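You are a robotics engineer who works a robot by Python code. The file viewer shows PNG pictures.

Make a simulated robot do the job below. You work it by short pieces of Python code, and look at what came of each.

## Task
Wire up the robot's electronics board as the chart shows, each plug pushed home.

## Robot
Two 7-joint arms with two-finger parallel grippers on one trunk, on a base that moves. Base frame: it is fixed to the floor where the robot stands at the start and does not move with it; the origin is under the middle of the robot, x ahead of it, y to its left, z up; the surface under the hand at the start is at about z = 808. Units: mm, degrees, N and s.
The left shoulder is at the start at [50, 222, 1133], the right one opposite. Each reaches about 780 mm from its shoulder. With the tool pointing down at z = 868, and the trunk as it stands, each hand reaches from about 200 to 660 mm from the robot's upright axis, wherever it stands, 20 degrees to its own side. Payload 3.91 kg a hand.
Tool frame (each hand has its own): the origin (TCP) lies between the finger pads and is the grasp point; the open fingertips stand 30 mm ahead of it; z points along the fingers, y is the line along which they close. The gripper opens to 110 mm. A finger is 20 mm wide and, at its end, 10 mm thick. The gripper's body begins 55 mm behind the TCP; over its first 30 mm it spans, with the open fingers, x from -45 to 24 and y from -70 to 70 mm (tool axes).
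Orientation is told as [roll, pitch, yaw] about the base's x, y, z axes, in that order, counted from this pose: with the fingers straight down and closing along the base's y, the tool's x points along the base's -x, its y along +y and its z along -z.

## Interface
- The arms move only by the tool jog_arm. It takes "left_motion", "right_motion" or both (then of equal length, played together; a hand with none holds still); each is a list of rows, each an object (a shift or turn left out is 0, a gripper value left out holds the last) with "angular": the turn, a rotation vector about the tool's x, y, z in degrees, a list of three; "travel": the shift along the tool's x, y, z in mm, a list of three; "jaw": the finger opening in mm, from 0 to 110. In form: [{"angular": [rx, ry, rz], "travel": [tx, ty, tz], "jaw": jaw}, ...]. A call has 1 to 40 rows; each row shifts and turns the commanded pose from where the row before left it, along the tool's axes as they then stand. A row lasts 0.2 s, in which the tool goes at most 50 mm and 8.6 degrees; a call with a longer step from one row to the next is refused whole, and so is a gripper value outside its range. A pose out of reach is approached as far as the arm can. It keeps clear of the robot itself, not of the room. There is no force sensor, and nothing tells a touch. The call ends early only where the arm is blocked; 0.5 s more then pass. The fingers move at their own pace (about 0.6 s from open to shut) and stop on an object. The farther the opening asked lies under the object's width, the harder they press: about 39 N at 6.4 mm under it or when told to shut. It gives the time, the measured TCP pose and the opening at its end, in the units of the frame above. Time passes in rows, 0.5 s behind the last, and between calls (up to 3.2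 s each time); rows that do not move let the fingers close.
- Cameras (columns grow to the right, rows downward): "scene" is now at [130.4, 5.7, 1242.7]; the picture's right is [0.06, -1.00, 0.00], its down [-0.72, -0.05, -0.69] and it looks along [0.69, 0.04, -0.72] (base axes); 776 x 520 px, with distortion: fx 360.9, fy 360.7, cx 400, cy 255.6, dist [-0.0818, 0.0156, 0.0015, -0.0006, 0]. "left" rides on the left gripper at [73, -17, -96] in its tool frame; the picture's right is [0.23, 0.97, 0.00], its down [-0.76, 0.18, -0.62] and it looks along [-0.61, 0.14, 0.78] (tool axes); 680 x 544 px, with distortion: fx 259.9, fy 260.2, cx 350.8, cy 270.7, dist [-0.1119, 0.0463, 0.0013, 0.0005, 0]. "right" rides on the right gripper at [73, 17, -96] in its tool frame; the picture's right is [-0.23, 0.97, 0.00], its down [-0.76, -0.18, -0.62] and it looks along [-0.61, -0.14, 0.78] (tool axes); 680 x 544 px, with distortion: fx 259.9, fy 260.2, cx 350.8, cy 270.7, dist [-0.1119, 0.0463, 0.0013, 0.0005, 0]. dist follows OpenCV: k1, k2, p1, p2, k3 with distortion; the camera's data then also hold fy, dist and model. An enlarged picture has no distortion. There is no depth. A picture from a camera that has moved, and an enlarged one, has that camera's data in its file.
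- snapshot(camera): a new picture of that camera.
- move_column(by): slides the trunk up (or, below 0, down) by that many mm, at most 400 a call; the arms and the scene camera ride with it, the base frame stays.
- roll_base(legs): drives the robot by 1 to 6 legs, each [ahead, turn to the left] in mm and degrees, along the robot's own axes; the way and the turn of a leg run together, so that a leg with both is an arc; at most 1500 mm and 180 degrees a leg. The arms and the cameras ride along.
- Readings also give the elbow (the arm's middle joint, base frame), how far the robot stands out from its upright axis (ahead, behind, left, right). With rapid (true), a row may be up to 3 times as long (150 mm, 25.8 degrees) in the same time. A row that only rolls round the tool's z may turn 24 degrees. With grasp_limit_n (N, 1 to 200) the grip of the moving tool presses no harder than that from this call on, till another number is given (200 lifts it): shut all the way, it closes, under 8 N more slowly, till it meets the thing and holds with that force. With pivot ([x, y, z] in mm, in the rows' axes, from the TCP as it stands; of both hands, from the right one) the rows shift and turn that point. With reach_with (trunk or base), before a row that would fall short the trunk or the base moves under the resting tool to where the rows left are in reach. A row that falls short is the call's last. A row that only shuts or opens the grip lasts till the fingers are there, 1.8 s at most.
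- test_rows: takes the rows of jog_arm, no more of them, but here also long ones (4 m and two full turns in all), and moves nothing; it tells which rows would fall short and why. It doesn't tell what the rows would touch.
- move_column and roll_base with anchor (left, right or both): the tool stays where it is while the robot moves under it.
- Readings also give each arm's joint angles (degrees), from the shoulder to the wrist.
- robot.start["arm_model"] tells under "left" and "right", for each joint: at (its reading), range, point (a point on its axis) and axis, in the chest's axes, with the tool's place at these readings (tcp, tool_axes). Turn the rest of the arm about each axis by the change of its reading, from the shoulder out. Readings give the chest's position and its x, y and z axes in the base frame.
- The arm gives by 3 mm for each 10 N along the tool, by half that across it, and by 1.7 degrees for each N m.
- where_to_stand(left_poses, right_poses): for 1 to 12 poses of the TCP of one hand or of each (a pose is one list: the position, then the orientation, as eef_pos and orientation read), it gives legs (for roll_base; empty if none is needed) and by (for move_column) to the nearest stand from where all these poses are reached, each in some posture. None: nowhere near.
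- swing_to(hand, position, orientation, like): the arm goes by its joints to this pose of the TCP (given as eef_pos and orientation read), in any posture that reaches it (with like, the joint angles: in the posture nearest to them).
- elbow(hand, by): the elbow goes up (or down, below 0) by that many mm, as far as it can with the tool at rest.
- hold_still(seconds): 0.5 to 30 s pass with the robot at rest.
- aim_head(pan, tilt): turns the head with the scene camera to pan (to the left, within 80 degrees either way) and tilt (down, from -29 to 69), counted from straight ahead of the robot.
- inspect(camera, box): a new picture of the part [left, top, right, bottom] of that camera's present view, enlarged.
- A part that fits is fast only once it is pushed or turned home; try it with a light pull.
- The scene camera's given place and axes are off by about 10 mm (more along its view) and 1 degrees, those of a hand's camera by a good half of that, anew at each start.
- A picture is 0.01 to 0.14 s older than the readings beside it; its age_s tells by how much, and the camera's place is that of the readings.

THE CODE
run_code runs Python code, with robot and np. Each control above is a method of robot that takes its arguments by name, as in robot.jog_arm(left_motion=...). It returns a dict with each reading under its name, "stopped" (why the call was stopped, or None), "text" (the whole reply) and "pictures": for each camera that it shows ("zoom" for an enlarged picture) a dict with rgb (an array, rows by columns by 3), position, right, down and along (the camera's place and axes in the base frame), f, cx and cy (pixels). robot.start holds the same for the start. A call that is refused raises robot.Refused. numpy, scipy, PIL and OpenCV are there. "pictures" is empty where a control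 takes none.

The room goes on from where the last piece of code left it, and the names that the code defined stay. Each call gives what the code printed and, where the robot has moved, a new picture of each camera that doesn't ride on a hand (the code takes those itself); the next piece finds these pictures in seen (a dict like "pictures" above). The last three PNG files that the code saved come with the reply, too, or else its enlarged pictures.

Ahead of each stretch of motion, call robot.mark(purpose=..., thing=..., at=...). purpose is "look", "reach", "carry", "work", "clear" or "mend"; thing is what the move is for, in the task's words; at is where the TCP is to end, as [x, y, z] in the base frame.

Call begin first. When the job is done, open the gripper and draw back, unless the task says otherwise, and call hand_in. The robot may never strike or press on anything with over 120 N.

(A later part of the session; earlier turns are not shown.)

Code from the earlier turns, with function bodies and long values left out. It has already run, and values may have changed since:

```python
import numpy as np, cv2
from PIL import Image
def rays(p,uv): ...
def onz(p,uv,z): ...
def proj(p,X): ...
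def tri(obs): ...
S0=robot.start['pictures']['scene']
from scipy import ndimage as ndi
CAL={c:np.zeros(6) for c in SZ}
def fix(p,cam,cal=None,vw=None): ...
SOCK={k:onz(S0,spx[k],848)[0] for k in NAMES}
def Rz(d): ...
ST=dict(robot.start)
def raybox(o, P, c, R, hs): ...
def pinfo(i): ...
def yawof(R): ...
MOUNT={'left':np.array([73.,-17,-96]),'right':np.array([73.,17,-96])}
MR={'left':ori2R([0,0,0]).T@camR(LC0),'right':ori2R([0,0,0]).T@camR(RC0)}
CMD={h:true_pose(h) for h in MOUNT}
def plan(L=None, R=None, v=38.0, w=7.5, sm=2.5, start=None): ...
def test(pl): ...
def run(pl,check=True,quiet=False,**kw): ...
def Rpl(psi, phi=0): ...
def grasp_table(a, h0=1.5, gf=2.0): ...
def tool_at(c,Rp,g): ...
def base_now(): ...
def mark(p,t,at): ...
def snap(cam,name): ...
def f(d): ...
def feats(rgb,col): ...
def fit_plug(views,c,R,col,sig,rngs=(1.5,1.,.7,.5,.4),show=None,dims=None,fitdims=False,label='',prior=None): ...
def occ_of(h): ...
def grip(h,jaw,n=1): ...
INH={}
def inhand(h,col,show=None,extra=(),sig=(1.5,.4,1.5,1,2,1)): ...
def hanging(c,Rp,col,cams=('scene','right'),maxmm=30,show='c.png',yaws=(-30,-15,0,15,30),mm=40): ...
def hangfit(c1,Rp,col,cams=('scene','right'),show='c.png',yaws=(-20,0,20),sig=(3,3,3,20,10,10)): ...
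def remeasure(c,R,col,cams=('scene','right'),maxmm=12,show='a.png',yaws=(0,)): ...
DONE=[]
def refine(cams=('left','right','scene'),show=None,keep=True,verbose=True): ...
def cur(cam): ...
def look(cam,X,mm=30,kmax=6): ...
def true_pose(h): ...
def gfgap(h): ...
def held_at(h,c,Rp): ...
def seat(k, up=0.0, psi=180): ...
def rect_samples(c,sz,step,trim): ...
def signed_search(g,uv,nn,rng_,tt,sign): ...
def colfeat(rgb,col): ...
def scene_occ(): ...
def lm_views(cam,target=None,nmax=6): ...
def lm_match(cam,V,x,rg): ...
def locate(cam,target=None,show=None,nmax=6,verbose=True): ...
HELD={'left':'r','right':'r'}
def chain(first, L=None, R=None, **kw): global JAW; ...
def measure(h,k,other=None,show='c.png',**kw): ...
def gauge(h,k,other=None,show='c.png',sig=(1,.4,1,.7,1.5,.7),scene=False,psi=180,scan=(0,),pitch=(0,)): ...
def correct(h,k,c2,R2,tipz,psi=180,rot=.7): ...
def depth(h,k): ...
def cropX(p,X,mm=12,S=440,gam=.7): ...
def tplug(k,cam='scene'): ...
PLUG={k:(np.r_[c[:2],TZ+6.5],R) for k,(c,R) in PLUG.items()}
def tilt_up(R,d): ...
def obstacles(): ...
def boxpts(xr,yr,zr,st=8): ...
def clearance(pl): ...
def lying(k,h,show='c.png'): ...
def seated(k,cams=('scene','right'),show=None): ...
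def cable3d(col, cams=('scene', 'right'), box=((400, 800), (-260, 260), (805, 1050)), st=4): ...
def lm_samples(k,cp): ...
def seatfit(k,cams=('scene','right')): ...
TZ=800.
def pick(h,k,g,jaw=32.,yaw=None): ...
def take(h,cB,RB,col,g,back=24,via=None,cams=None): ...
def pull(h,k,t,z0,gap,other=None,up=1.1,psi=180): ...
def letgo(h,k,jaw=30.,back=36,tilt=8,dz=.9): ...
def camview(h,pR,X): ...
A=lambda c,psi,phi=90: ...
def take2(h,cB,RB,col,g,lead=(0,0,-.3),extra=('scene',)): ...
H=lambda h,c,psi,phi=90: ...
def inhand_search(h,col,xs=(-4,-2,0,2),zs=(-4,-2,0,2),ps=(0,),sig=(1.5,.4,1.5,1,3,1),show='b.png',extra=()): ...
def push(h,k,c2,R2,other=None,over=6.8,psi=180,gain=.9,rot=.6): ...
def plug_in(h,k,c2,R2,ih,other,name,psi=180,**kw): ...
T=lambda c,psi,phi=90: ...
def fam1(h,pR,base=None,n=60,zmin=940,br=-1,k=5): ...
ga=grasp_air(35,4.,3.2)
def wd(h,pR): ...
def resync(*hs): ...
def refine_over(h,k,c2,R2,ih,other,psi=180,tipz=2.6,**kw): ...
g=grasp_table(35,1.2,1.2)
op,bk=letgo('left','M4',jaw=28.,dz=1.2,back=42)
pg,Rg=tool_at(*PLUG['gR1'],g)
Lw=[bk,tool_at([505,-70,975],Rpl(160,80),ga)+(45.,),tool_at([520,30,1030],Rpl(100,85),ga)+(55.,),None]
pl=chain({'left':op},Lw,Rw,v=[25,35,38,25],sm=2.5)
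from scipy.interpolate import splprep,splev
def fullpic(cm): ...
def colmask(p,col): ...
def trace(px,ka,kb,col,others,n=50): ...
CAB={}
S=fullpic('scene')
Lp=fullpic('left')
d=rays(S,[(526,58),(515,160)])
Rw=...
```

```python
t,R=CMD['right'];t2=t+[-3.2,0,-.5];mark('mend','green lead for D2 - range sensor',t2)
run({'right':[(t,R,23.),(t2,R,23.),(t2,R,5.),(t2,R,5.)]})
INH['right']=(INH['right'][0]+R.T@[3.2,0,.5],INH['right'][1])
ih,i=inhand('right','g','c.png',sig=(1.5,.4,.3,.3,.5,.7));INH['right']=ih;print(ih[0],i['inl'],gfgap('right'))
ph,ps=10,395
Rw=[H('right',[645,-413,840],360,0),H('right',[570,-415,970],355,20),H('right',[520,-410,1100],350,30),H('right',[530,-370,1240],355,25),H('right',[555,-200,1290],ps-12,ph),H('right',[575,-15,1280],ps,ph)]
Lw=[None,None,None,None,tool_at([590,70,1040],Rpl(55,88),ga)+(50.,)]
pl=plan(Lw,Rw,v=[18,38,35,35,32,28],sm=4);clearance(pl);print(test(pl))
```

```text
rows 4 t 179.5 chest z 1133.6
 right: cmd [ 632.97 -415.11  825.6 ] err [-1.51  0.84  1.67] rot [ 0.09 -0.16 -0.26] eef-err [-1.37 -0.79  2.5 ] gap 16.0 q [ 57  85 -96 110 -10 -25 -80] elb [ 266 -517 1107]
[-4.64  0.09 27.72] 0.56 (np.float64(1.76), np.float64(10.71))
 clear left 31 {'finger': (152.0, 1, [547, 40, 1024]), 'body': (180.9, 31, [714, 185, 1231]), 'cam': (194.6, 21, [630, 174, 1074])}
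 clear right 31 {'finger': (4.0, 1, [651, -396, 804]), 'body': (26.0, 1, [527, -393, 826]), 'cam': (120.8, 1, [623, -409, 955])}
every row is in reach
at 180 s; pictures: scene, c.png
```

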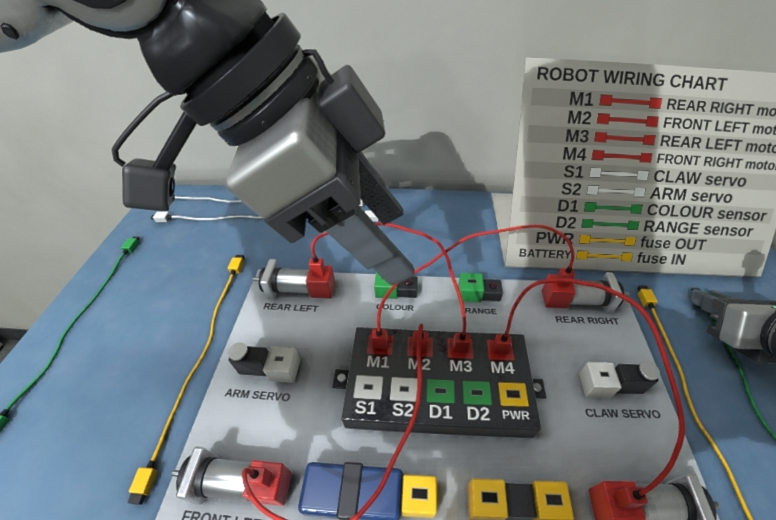

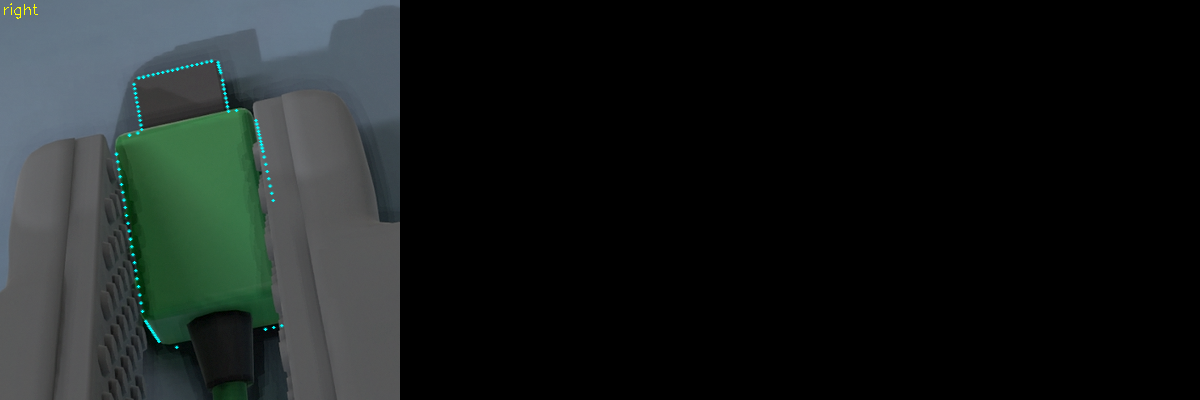

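```python
mark('carry','green lead for D2 - range sensor',Rw[-1][0]);run(pl);snap('left','a.png');
```

```text
rows 31 t 186.2 chest z 1131.1
 left: cmd [ 597.03   80.04 1061.95] err [-1.37 -0.05  1.6 ] rot [ 0.42  0.19 -0.02] eef-err [-0.93  0.66  2.35] gap 49.6 q [ 96  37 -81  91 125 -90 -66] elb [ 480  383 1159]
 right: cmd [ 561.23  -23.85 1302.85] err [-1.1   1.65  0.5 ] rot [ 0.26 -0.17 -0.27] eef-err [ 0.47  1.35 -1.35] gap 15.6 q [ 131   30  -73  103  101  -84 -131] elb [ 428 -360 1310]
at 186 s; pictures: scene, a.png
```

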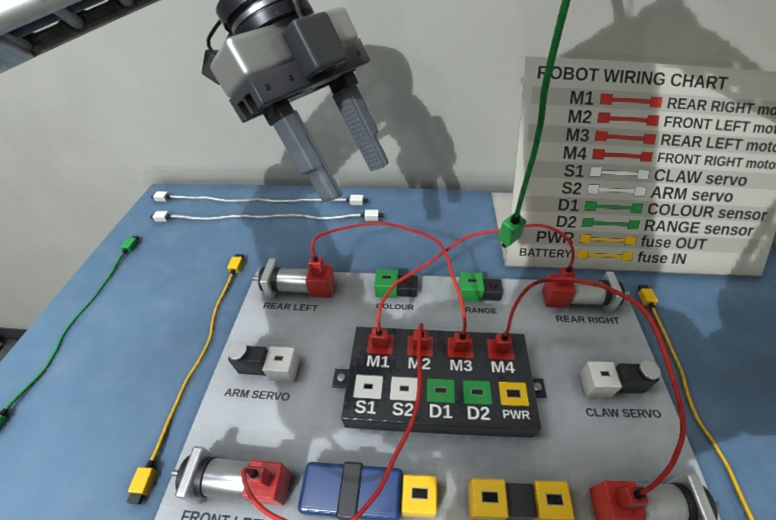

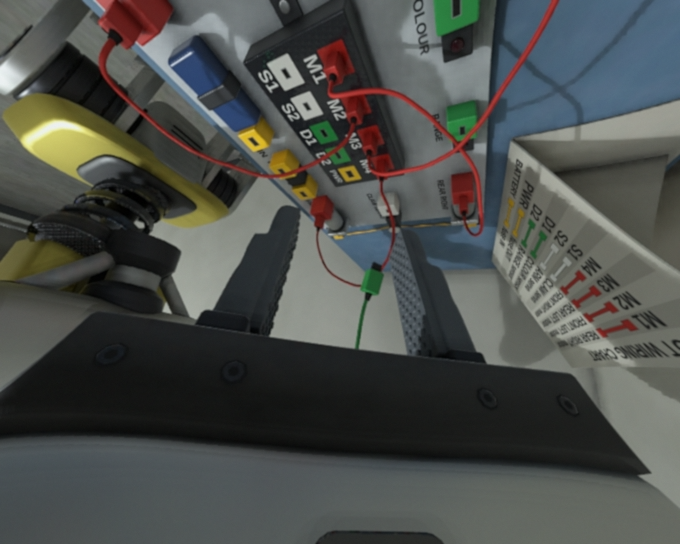

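```python
locate('scene',verbose=False);locate('left',verbose=False);snap('scene','a.png');snap('left','b.png')
cB,RB=remeasure(np.array([525,-55,1012.]),Rpl(35,90),'g',cams=('scene','left'),maxmm=30,show='c.png',yaws=(-15,0,15))
```

```text
blob [ 521.99  -57.22 1019.08] [0.02 0.02] [0.85, 0.94]
 plug [ 521.97  -57.31 1019.28] nose [ 0.06  0.01 -1.  ] top-face yaw 40.3 inl 0.81 sd [0.05 0.03 0.04 0.38 0.17 0.18]
at 189 s; pictures: a.png, b.png, c.png
```

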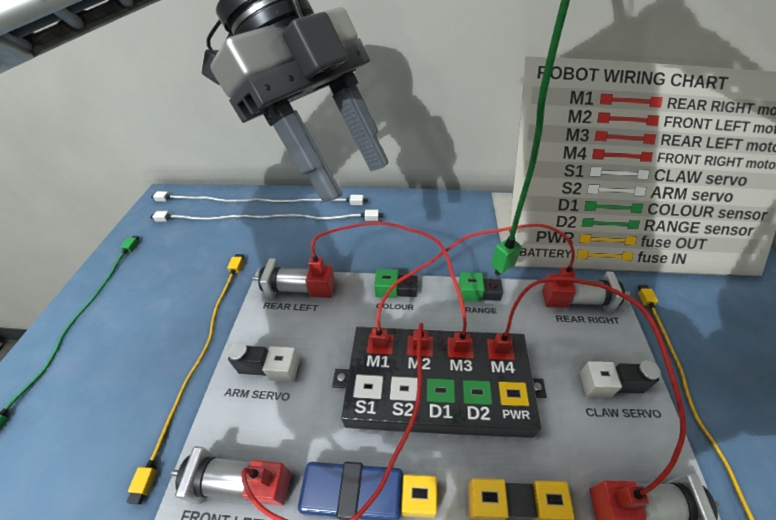

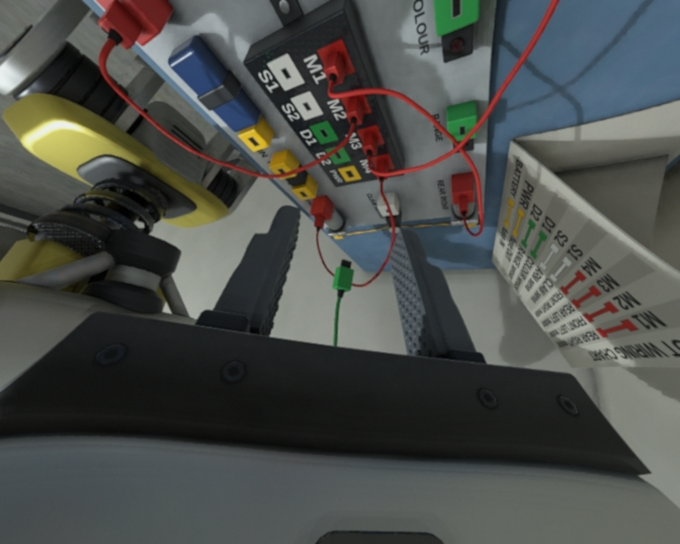

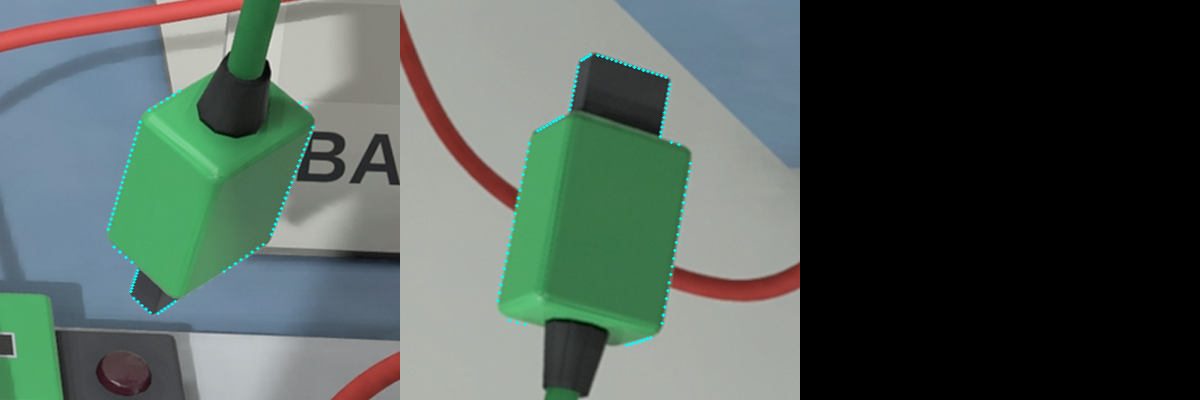

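```python
mark('reach','other plug of the green lead',tool_at(cB,RB,ga)[0])
cB,RB=take('left',cB,RB,'g',ga,back=22)
take2('left',cB,RB,'g',ga,lead=(0,0,-.2))
```

```text
clear left 7 {'finger': (149.7, 7, [528, -25, 1021]), 'body': (166.9, 7, [630, -37, 1106]), 'cam': (192.3, 3, [655, 121, 1071])}
rows 7 t 191.0 chest z 1133.0
 left: cmd [ 547.42  -34.88 1051.27] err [-2.1  -2.51  1.92] rot [ 0.37  0.05 -0.01] eef-err [-1.72  0.18  0.13] gap 42.9 q [ 94  19 -81  90 123 -86 -66] elb [ 517  298 1160]
 blob [ 518.16  -55.95 1019.56] [0.02 0.02] [0.85, 0.93]
 plug [ 518.22  -56.09 1019.89] nose [ 0.04  0.01 -1.  ] top-face yaw 39.6 inl 0.84 sd [0.04 0.02 0.03 0.24 0.17 0.12]
rows 7 t 192.8 chest z 1132.9
 left: cmd [ 529.23  -47.32 1040.75] err [-1.26 -0.94  1.55] rot [ 0.21 -0.09  0.28] eef-err [-1.53  0.02  1.65] gap 15.9 q [ 94  18 -83  93 124 -83 -64] elb [ 519  294 1158]
  expected [ 1.07 -0.22 25.53]
  in hand [ 0.7  -0.34 25.78] 0.75 gf (np.float64(3.06), np.float64(4.94))
at 193 s; pictures: scene, a.png, b.png
```

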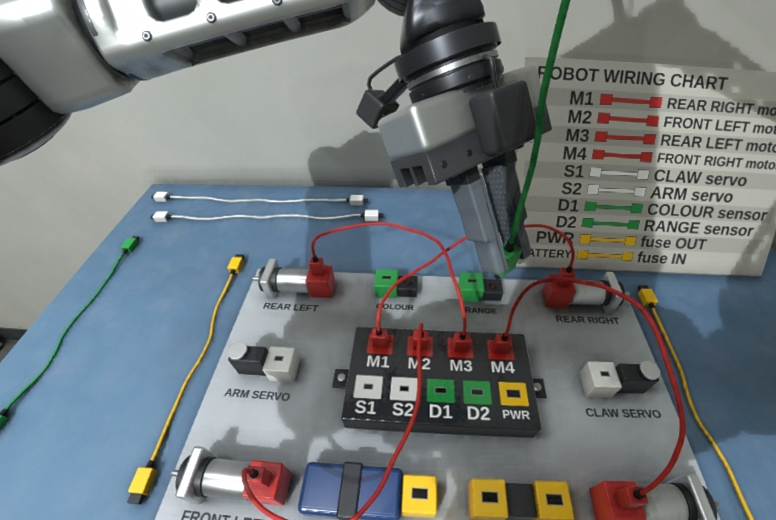

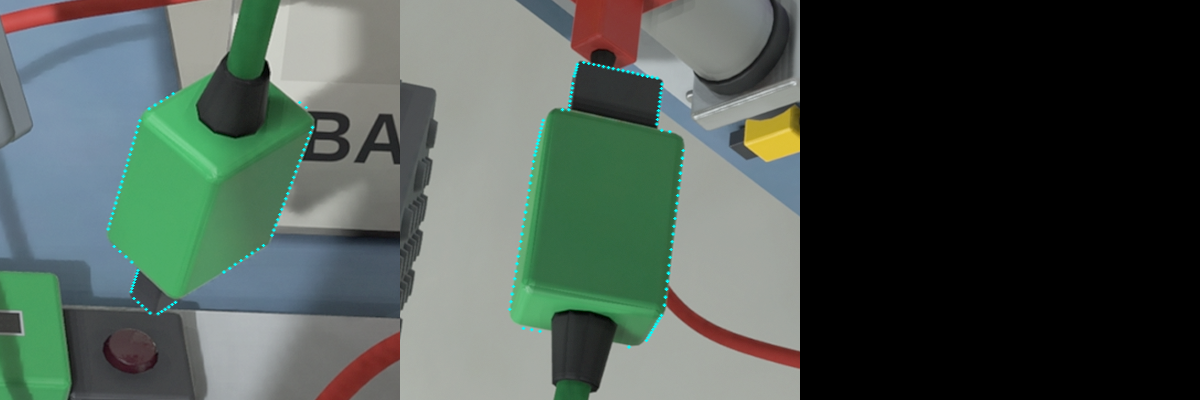

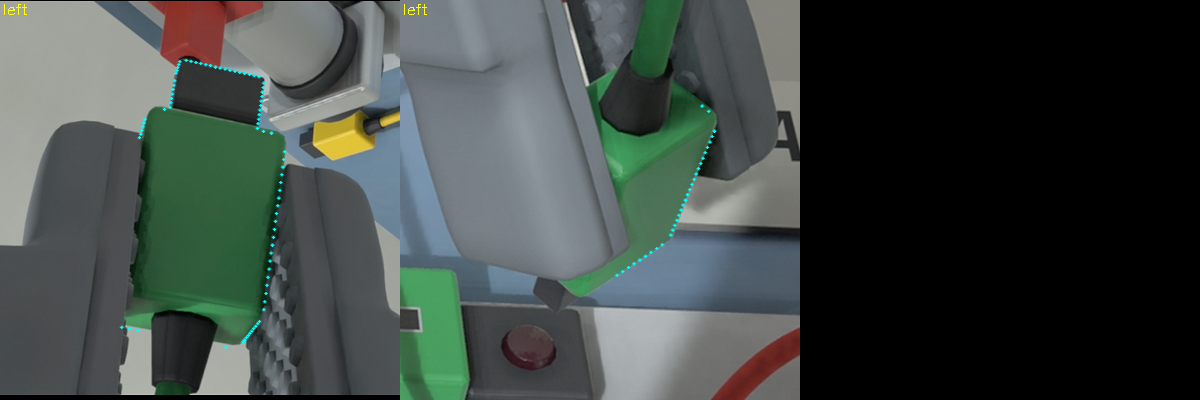

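```python
def dense(c):return np.vstack([np.linspace(a,b,4,endpoint=False) for a,b in zip(c[:-1],c[1:])])
def cabpts():return np.vstack([dense(c) for c in CAB.values()])
def boxd(P,c,R,hs):
    e=np.abs((P-c)@R)-hs;return np.linalg.norm(np.maximum(e,0),axis=1)+np.minimum(e.max(1),0)
def handboxes(h,t,R,jw,plug=False):
    g_=max(jw,17)/2;B=[('finger',t+R@[0,s*(g_+6),-10],R,np.array([10,6,40.])) for s in(-1,1)]
    B+=[('rail',t+R@[-10,0,-64],R,np.array([26,57,14.])),('body',t+R@[-6,0,-95],R,np.array([30,57,17.])),('box',t+R@[-48,0,-100],R,np.array([12,20,28.])),('wrist',t+R@[0,0,-170],R,np.array([38,38,58.]))]
    B.append(('cam',t+R@(MOUNT[h]+MR[h]@(CAL[h][:3]+[0,0,-13])),R@MR[h],np.array([22,22,15.])))
    if plug:B.append(('plug',t+R@(INH[h][0]+INH[h][1][:,0]*4.5),R@INH[h][1],np.array([16.5,8.5,6.5])))
    return B
def cabclear(pl,thr=6):
    for h,o in pl.items():
        w={}
        for j,(t,R,jw) in enumerate(o):
            for nm,c,Q,hs in handboxes(h,t,R,jw,h in HELD):
                for k,cb in CAB.items():
                    P=dense(cb);d=boxd(P,c,Q,hs)-2.2
                    if d.min()<w.get((nm,k),(thr,))[0]:w[nm,k]=(round(float(d.min()),1),j+1,P[d.argmin()].round().astype(int).tolist())
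        print(' cables',h,len(o),w)
def sight(cp,X):
    P=np.vstack([cabpts()]+[SOCK[k]+[dx,dy,z] for k in DONE for z in(4,12,20,28) for dx in(-4,4) for dy in(-6,6)]);d=X-cp;L=np.linalg.norm(d);d/=L;s=(P-cp)@d;m=(s>20)&(s<L-6)
    return (np.linalg.norm(np.cross(P[m]-cp,d),axis=1)*L/s[m]-2.2*L/s[m]).min() if m.any() else 99
def find_view(h,k,xs,ys,zs,pss,held=True,maxd=None,ax=0,top=6,jaw=70.):
    out=[];X=SOCK[k]+[0,0,5];P=cabpts()
    for x in xs:
        for y in ys:
            for z in zs:
                for ps in pss:
                    w=(H(h,[x,y,z],ps)+(17,)) if held else tool_at([x,y,z],Rpl(ps,90),ga)+(jaw,)
                    if wd(h,w)<258 or wd(h,w)>570 or (maxd and np.linalg.norm(np.array([x,y,z])-X-[0,0,15])>maxd):continue
                    cv=camview(h,w,X);uv=cv[1];cp=cv[-1]
                    if cv[3] or not(60<uv[0]<620 and 40<uv[1]<305):continue
                    cl=min(boxd(P,*b[1:]).min() for b in handboxes(h,*w,held))
                    if cl<10:continue
                    d=X-cp;el=np.degrees(np.arcsin(-d[2]/np.linalg.norm(d)));az=np.degrees(np.arctan2(d[1],d[0]));sg=sight(cp,X)
                    if abs(np.sin(np.radians(az-ax)))<.72:continue
                    out.append((min(sg,9)-.25*el,[x,y,z],ps,round(sg),cv[4],uv))
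    for o in sorted(out,key=lambda o:-o[0])[:top]:print('  ',o[1:])
find_view('left','RNG',range(540,700,20),range(50,130,20),(905,925,945),range(70,150,15),maxd=205)
```

```text
([560, 110, 905], 70, 33, 'elev 21 az -79 dist 322', array([455., 254.]))
   ([540, 90, 905], 85, 14, 'elev 21 az -68 dist 320', array([433., 253.]))
   ([580, 110, 905], 70, 38, 'elev 21 az -83 dist 319', array([437., 252.]))
   ([600, 110, 905], 70, 42, 'elev 21 az -87 dist 317', array([419., 251.]))
   ([560, 90, 905], 85, 21, 'elev 21 az -72 dist 314', array([417., 250.]))
   ([540, 90, 905], 70, 24, 'elev 22 az -74 dist 308', array([479., 249.]))
at 193 s; pictures: none, as the robot has not moved
```

```python
Rw=[H('right',[595,-45,1180],340,45),H('right',[605,-70,1060],265,80),H('right',[600,-64,965],186,90),H('right',SOCK['RNG']+[-13,0,50],180),held_at('right',*seat('RNG',13))]
Lw=[H('left',[540,10,1005],50),H('left',[560,75,965],65),H('left',[570,100,925],75),H('left',[570,102,910],75)]
pl=plan(Lw,Rw,v=[36,38,36,25,12],sm=2.5);clearance(pl);cabclear(pl);print(test(pl))
pl2={'right':[held_at('right',*seat('RNG',0))+(17,)]};cabclear(pl2);clearance(pl2)
```

```text
clear left 39 {'finger': (57.0, 37, [555, 96, 913]), 'body': (80.7, 37, [640, 143, 961]), 'cam': (82.1, 39, [607, 227, 936])}
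 clear right 39 {'finger': (15.8, 39, [636, -78, 852]), 'body': (57.1, 39, [585, -98, 912]), 'cam': (38.8, 39, [506, -36, 897])}
 cables left 39 {}
 cables right 39 {('rail', 'M4'): (4.5, 36, [554, -126, 950]), ('body', 'M4'): (-5.3, 39, [556, -120, 945]), ('rail', 'M3'): (5.6, 39, [586, -35, 906])}
every row is in reach
 cables right 1 {('rail', 'M3'): (-5.8, 1, [586, -35, 906]), ('body', 'M4'): (-10.6, 1, [557, -115, 940])}
 clear right 1 {'finger': (2.8, 1, [636, -78, 839]), 'body': (48.8, 1, [585, -90, 900]), 'cam': (32.4, 1, [506, -36, 884])}
at 193 s; pictures: scene
```

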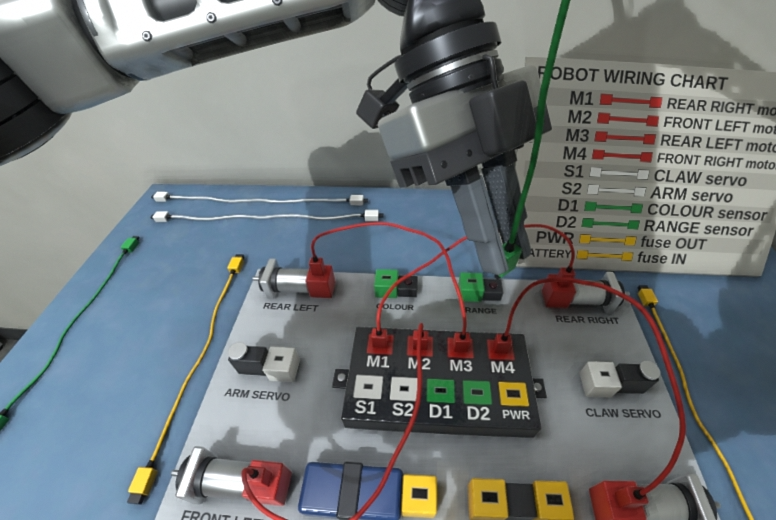

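```python
mark('carry','green plug to the range sensor',Rw[-1][0]);run(pl)
c2,R2,ih=measure('right','RNG','left',scan=(-4,-2,0,2),sig=(1.5,.7,1.5,1.,3,1.));snap('right','a.png');snap('left','b.png');
```

```text
rows 39 t 201.0 chest z 1131.1
 left: cmd [574.27 116.23 931.09] err [-0.18  0.69  2.14] rot [ 0.23  0.01 -0.18] eef-err [-0.57  1.47  1.71] gap 15.8 q [ 80  54 -86 108 114 -66 -57] elb [ 419  449 1100]
 right: cmd [626.8  -64.79 881.44] err [0.25 0.24 1.29] rot [-0.32 -0.03  0.11] eef-err [ 0.3  -0.31  2.06] gap 16.0 q [ 105   20 -126  117   50  -64  113] elb [ 506 -312 1198]
 RNG: tip-socket [1.22 0.35 5.13] tilt [ 0.06 -0.78  0.58] gap under body 14.03 | moved in hand [ 0.86  0.12 -0.4 ] sd [0.05 0.09 0.08 0.54 0.23 0.28] inl 0.93 n 114
  in hand [-4.48 -0.05 28.65] err [0.51 0.53 1.87]
at 201 s; pictures: scene, c.png, a.png, b.png
```

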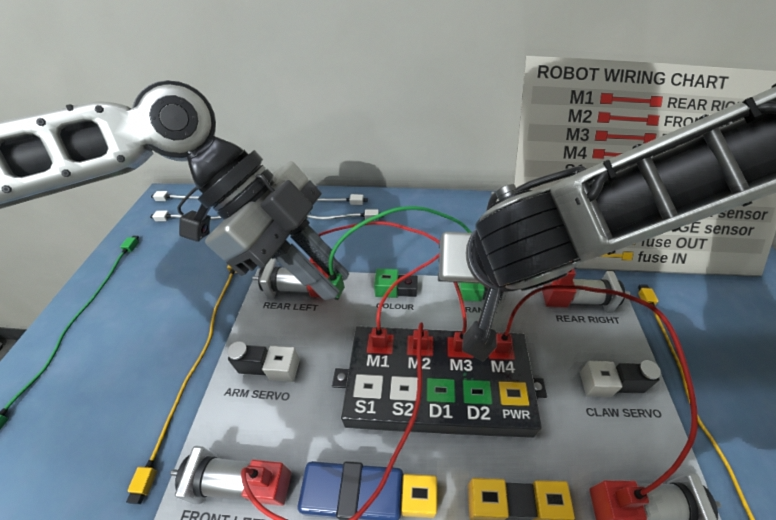

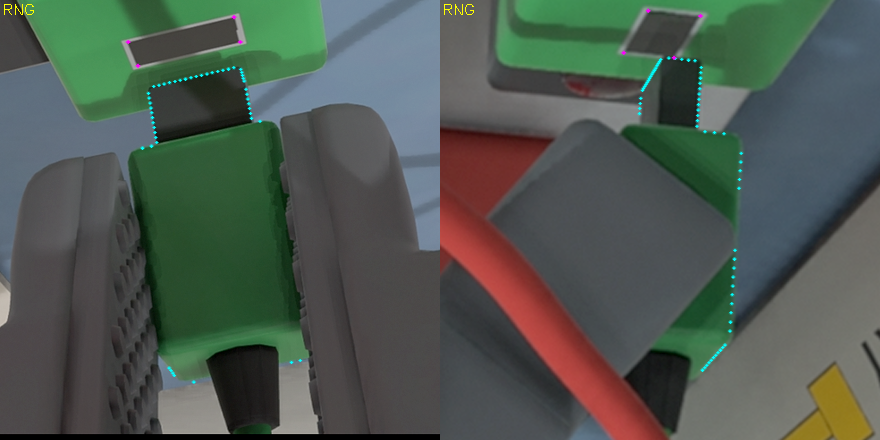

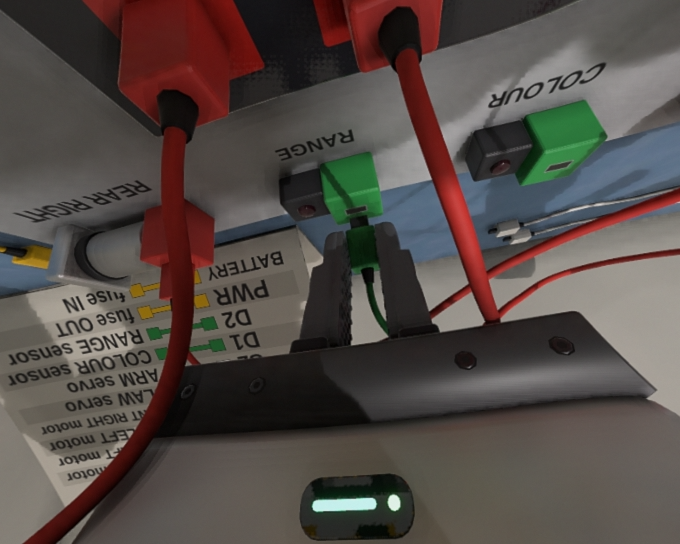

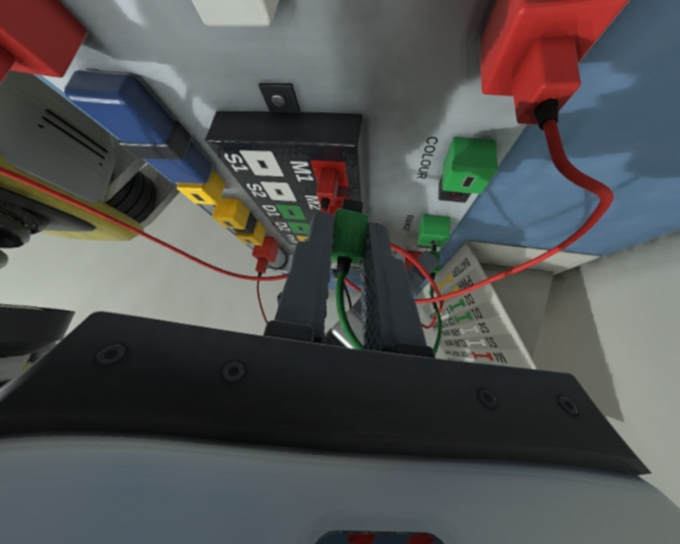

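```python
pr_=plug_in('right','RNG',c2,R2,ih,'left','green plug into the range sensor')
```

```text
gf (np.float64(2.75), np.float64(11.22))
  entered [ 0.01  0.09 -4.03]
  pressed: tip [ 0.08  0.08 -8.93] gap -0.04 err [-0.76  0.5   9.13]
  pulled: tip [-0.01  0.06 -8.88] gap 0.02 (was -0.04)
 RNG: tip-socket [-0.52  0.09 -9.03] tilt [0.71 0.94 0.06] gap under body -0.14 | moved in hand [0.16 0.06 0.03] sd [0.1  0.17 0.11 0.64 0.54 0.55] inl 0.89 n 34
  in hand [-4.37 -0.12 28.76] err [0.35 0.3  0.45]
  moved by pull 0.05
at 205 s; pictures: scene, c.png
```

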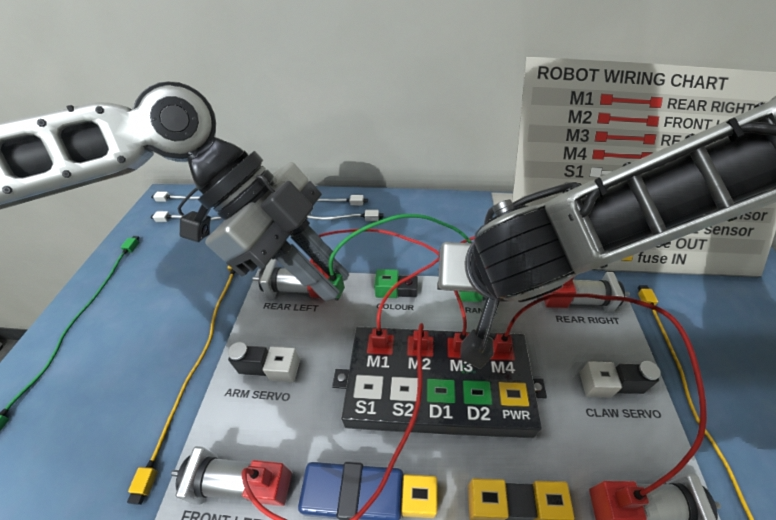

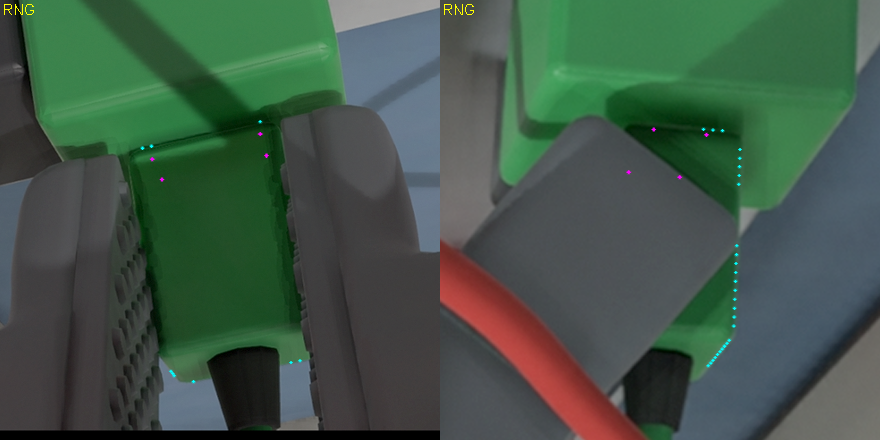

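```python
locate('scene',verbose=False);locate('left',verbose=False);print(INH['left'][0])
ih,i=inhand('left','g','a.png',extra=('scene',),sig=(1.5,.5,1.5,1,2,1));print(ih[0],pinfo(i));INH['left']=ih
op,bk=letgo('right','RNG',jaw=28.,dz=1.2,back=60,tilt=0)
t,R=op[-1][:2]
Rw=[bk,(t-R[:,2]*130+[10,0,25],R,28.),tool_at([580,-190,1050],Rpl(225,85),ga)+(55.,)]
Lw=[None,H('left',[560,90,950],95),H('left',[525,15,968],150),H('left',[478,-57,925],180),held_at('left',*seat('D2',30)),held_at('left',*seat('D2',12.5))]
pl=chain({'right':op},Lw,Rw,v=[25,35,35,35,25,12],sm=2.5);clearance(pl);cabclear(pl);print(test(pl))
```

```text
[ 0.7  -0.34 25.78]
[ 1.11 -0.4  25.47] x[-0.01  0.06  0.51 -1.04  1.89 -0.61] sd[0.04 0.04 0.08 0.51 0.28 0.15] inl 0.83 n 127
 clear right 25 {'finger': (2.1, 2, [635, -78, 838]), 'body': (48.1, 1, [584, -90, 899]), 'cam': (33.0, 1, [506, -35, 884])}
 clear left 25 {'finger': (16.7, 25, [482, -40, 855]), 'body': (78.7, 25, [432, 1, 915]), 'cam': (55.9, 25, [358, -52, 893])}
 cables right 25 {('finger', 'M3'): (2.8, 3, [586, -35, 906]), ('rail', 'M3'): (-5.9, 2, [586, -35, 906]), ('body', 'M4'): (-10.9, 1, [558, -114, 939]), ('rail', 'M4'): (-3.9, 5, [556, -121, 946])}
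 cables left 25 {}
every row is in reach
at 205 s; pictures: scene, a.png
```

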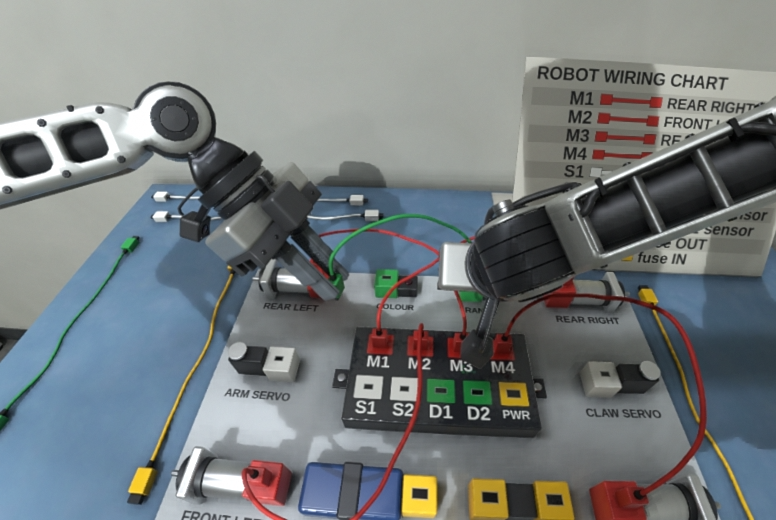

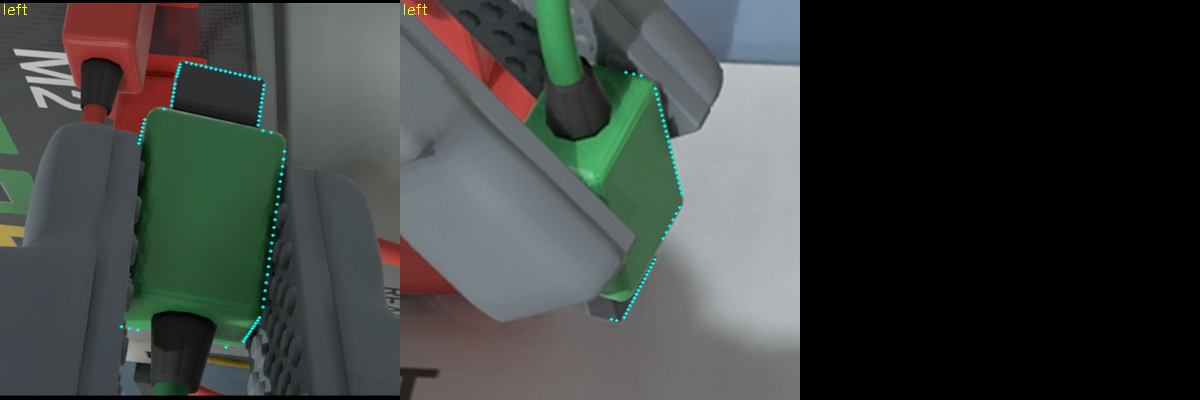

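```python
import inspect as _i
mark('carry','green plug to D2',Lw[-1][0]); run(pl)
c2,R2,ih=measure('left','D2',None,sig=(1,.4,.2,.5,.5,.5))
```

```text
rows 25 t 209.9 chest z 1130.4
 right: cmd [ 572.16 -197.84 1072.56] err [-1.11  1.34  0.05] rot [-0.11  0.08 -0.21] eef-err [-1.16 -0.76  0.64] gap 54.7 q [ 132   68 -114  127  105  -65   12] elb [ 330 -492 1207]
 left: cmd [472.95 -57.41 884.48] err [-1.93 -0.01  2.36] rot [ 0.2   0.36 -0.09] eef-err [-1.75  0.81  1.82] gap 16.0 q [  90   -6 -109  122   53  -96  131] elb [ 524  174 1125]
 D2: tip-socket [-0.38  1.24  3.97] tilt [-0.01  0.2   0.09] gap under body 12.87 | moved in hand [ 0.45 -0.15 -0.01] sd [0.12 0.11 0.18 0.43 0.36 0.33] inl 0.92 n 48
  in hand [ 1.35 -0.24 25.84] err [-0.23  1.02  0.87]
at 210 s; pictures: scene, c.png
```

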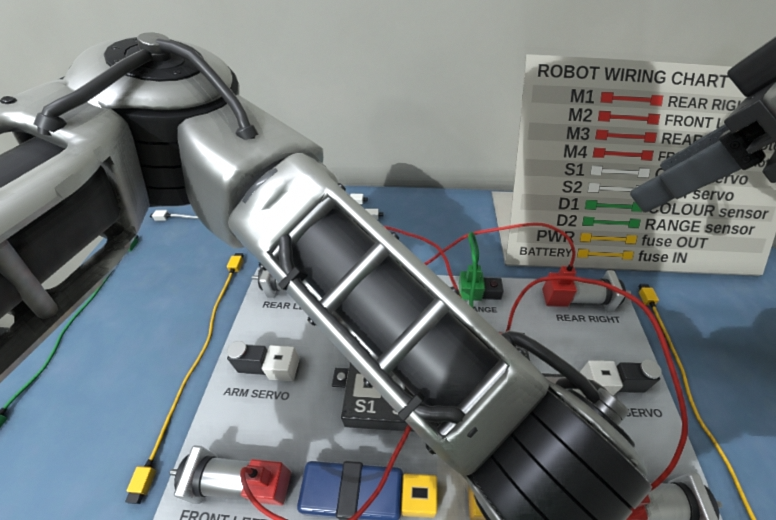

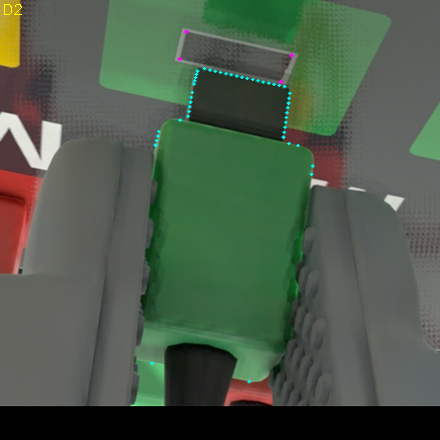

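```python
print(camview('right',CMD['right']+(54,),SOCK['D2']+[0,0,10]))
p=snap('right','a.png');p=snap('left','b.png')
```

```text
('uv', array([521.,  12.]), 'blocked', False, 'elev 51 az 89 dist 343', 'cam', array([ 482., -272., 1116.]))
at 210 s; pictures: a.png, b.png
```

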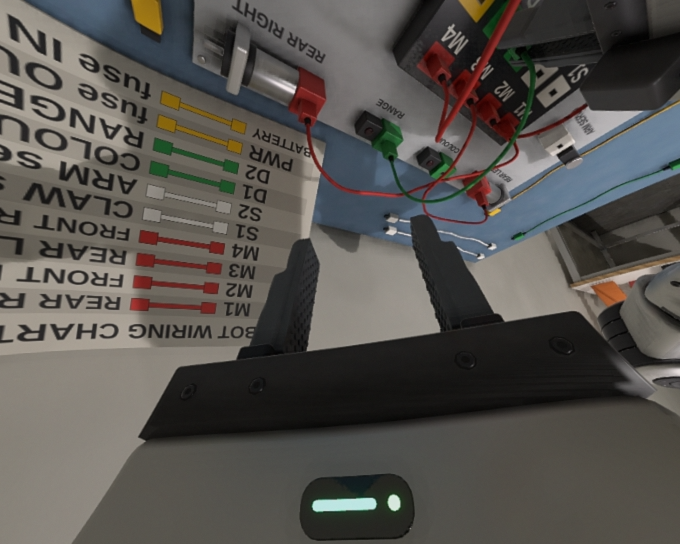

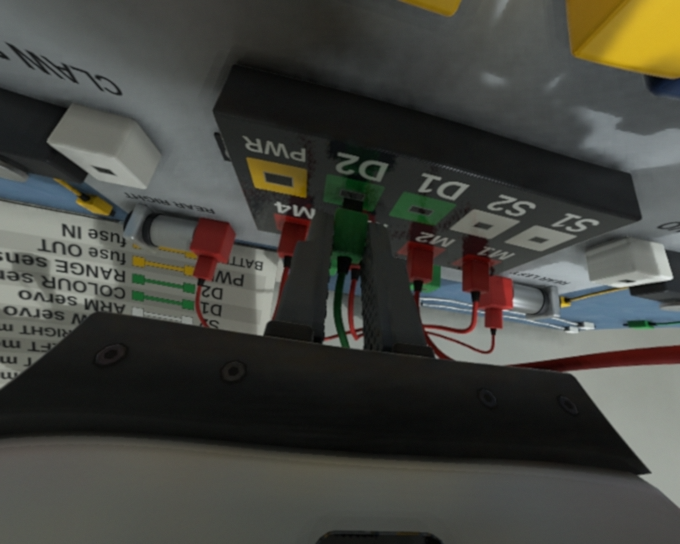

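```python
try:
    o=measure('left','D2','right',sig=(1.5,.5,1.,.5,1.5,.5),scan=(-2,0,2))
except Exception as e: print('err',e)
```

```text
D2: tip-socket [-0.88  1.17  4.34] tilt [ 0.11 -0.96 -0.04] gap under body 13.24 | moved in hand [ 0.1  -0.04  0.88] sd [0.13 0.06 0.1  0.4  0.42 0.17] inl 0.85 n 74
  in hand [ 1.89 -0.37 25.05] err [-0.26  1.02  0.9 ]
at 210 s; pictures: c.png
```

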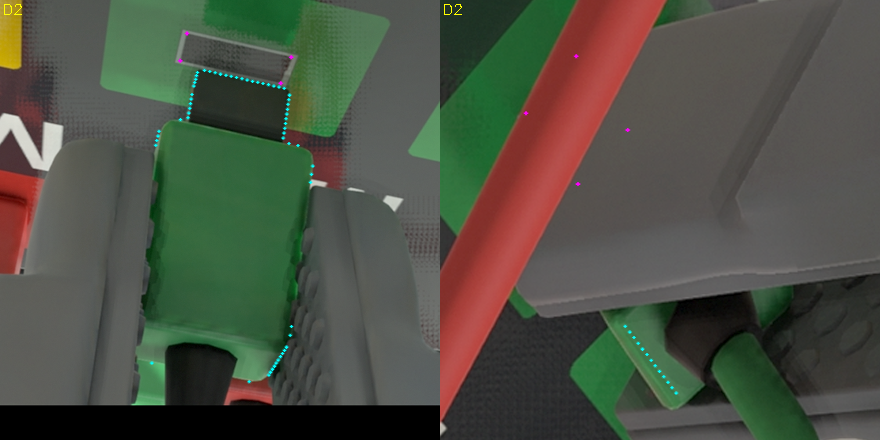

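```python
pr=plug_in('left','D2',c2,R2,ih,None,'green plug into D2')
```

```text
gf (np.float64(3.65), np.float64(4.73))
  entered [ 0.26  0.01 -3.81]
  pressed: tip [ 0.32 -0.02 -9.25] gap -0.36 err [-1.37  0.82  7.81]
  pulled: tip [ 0.19  0.07 -8.84] gap 0.06 (was -0.36)
 D2: tip-socket [ 0.27  0.07 -8.36] tilt [-0.27  0.19 -0.08] gap under body 0.54 | moved in hand [-0.49 -0.02 -0.13] sd [0.38 0.15 0.67 0.67 1.48 0.49] inl 0.67 n 12
  in hand [ 0.97 -0.23 25.51] err [-0.05  1.11 -0.19]
  moved by pull 0.42
at 214 s; pictures: scene, c.png
```

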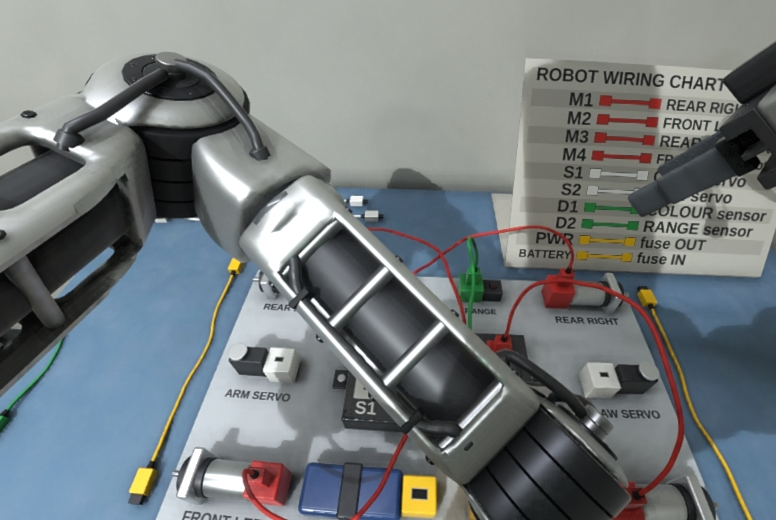

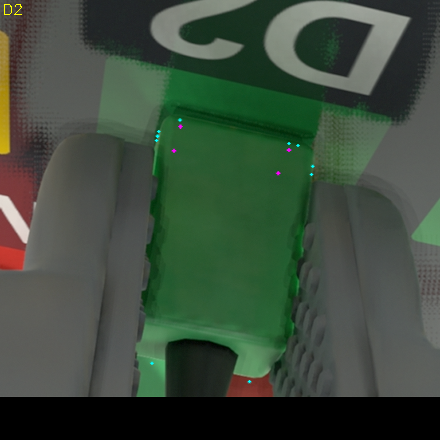

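```python
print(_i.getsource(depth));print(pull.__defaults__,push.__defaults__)
print(pr, CMD['left'][0])
print(depth('left','D2'))
p=look('left',SOCK['D2']+[-6,0,2],14);Image.fromarray(p['rgb']).save('a.png')
```

```text
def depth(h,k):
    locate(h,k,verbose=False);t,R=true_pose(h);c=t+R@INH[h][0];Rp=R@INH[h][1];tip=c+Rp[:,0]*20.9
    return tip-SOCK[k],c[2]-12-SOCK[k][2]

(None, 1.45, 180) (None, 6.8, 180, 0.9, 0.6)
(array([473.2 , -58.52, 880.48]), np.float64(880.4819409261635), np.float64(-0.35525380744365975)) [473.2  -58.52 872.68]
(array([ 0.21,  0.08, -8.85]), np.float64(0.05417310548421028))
at 214 s; pictures: a.png
```

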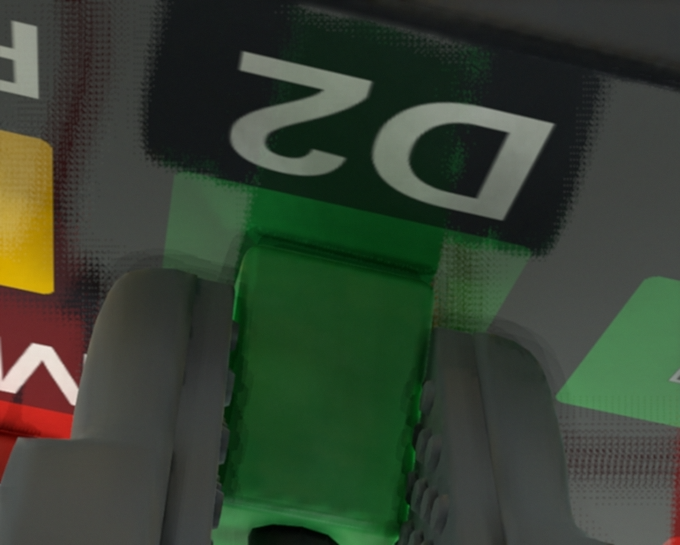

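```python
import linecache
ks=sorted([k for k in linecache.cache if k.startswith('code')],key=lambda k:int(k[4:]))
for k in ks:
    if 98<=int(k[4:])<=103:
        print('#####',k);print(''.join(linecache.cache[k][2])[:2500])
for k in ['gL0','gL1','w10','w11','w20','w21','yL0','yL1','yR0','yR1']:print(k,PLUG[k][0],yawof(PLUG[k][1]).round(1))
print(base_now(),ST['chest position'])
```

```text
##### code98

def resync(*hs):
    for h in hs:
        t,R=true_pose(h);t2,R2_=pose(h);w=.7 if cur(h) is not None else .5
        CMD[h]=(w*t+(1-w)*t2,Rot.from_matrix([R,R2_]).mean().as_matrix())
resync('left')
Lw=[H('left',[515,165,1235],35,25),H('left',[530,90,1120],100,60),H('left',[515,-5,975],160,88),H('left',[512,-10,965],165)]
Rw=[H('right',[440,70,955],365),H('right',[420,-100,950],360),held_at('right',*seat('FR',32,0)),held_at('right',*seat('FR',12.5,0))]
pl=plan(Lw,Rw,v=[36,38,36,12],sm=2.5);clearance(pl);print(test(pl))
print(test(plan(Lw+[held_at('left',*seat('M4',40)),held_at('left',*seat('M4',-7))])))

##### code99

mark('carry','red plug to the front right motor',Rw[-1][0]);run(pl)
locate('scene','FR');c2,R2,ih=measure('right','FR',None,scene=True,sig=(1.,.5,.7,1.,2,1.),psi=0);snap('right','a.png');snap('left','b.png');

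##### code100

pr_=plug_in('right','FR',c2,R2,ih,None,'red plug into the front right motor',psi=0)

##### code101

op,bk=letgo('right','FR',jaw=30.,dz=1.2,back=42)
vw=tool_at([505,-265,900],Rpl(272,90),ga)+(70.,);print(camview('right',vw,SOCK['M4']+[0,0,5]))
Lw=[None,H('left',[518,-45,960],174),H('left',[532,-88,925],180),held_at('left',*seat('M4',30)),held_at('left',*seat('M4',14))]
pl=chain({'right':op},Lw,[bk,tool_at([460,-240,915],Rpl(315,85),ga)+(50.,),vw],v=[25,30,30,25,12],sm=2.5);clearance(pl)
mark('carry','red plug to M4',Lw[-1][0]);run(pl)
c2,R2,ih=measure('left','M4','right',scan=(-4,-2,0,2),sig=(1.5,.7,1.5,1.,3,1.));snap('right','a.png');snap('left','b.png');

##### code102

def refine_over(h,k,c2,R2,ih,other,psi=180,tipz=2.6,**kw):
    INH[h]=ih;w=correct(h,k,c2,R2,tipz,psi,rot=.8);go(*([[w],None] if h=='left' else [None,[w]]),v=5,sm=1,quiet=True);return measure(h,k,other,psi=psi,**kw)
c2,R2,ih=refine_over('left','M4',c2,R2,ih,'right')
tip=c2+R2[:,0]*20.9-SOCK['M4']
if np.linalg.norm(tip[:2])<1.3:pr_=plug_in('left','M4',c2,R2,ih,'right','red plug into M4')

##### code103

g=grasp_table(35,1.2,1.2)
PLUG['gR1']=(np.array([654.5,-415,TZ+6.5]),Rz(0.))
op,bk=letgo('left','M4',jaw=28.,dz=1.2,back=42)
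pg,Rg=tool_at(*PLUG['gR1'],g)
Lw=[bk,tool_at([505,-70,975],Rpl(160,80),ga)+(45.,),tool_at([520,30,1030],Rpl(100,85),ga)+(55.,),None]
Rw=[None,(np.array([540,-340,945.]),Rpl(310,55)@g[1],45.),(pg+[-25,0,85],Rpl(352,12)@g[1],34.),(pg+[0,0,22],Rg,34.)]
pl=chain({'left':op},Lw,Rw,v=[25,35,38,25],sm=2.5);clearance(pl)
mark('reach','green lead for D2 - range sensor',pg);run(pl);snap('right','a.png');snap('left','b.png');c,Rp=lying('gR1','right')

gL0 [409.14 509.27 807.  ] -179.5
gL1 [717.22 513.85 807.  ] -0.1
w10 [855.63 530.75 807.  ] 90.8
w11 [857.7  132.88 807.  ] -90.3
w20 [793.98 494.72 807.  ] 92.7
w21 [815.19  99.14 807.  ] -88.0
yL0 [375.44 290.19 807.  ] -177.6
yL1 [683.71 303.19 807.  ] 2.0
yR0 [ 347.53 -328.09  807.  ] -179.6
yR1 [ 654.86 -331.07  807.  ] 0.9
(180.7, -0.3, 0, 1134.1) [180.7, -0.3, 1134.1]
at 214 s; pictures: none, as the robot has not moved
```

```python
for k,c_ in CAB.items():print(k,c_[::4].round().astype(int).tolist())
g=grasp_table(35,1.2,2.2)
t,R=CMD['left'];t=t-[0,0,1.2]
op=[(t,R,28.),(t,R,28.)];bk=(t-R[:,2]*45+[0,0,8],tilt_up(R,4),28.)
for yw in(4,8,12):
    pg,Rg=tool_at(PLUG['gL1'][0],Rz(yw),g)
    Lw=[bk,tool_at([480,-45,965],Rpl(172,85),ga)+(34.,),tool_at([540,130,1030],Rpl(115,70),ga)+(34.,),(np.array([620,380,980.]),Rpl(50,35)@g[1],34.),(pg+[-25,-5,80],Rpl(yw+6,10)@g[1],34.),(pg+[0,0,22],Rg,34.)]
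    pl=chain({'left':op},Lw,None,v=[25,35,42,42,38,25],sm=3)
    print(yw,test({'left':pl['left']+[(pg,Rg,34.)]}))
clearance(pl);cabclear(pl)
```

```text
M1 [[542, 54, 874], [559, 52, 889], [587, 42, 889], [607, 22, 891], [624, 0, 897], [637, -20, 909], [649, -44, 917], [655, -69, 924], [664, -97, 923], [661, -123, 931], [658, -149, 932], [651, -174, 917], [644, -186, 889]]
M3 [[541, -42, 874], [552, -41, 895], [573, -38, 904], [599, -33, 907], [628, -26, 908], [667, -12, 897], [699, 11, 885], [708, 40, 884], [696, 67, 894], [681, 92, 903], [665, 116, 911], [657, 141, 908], [646, 150, 887]]
M2 [[540, 6, 876], [502, 7, 910], [462, 6, 917], [438, 8, 915], [418, 13, 907], [397, 21, 899], [379, 31, 891], [363, 45, 884], [352, 63, 883], [348, 86, 883], [352, 109, 883], [363, 132, 883], [380, 150, 881]]
M4 [[541, -90, 876], [553, -95, 911], [558, -114, 939], [550, -138, 959], [542, -163, 968], [528, -185, 968], [504, -196, 969], [475, -194, 971], [448, -190, 971], [428, -191, 962], [410, -193, 944], [395, -193, 920], [387, -189, 888]]
4 every row is in reach
8 every row is in reach
12 every row is in reach
 clear left 35 {'finger': (3.6, 1, [483, -35, 842]), 'body': (47.1, 35, [590, 509, 847]), 'cam': (43.0, 1, [358, -53, 880])}
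 cables left 35 {('rail', 'M2'): (4.7, 2, [455, 6, 917])}
at 214 s; pictures: scene
```

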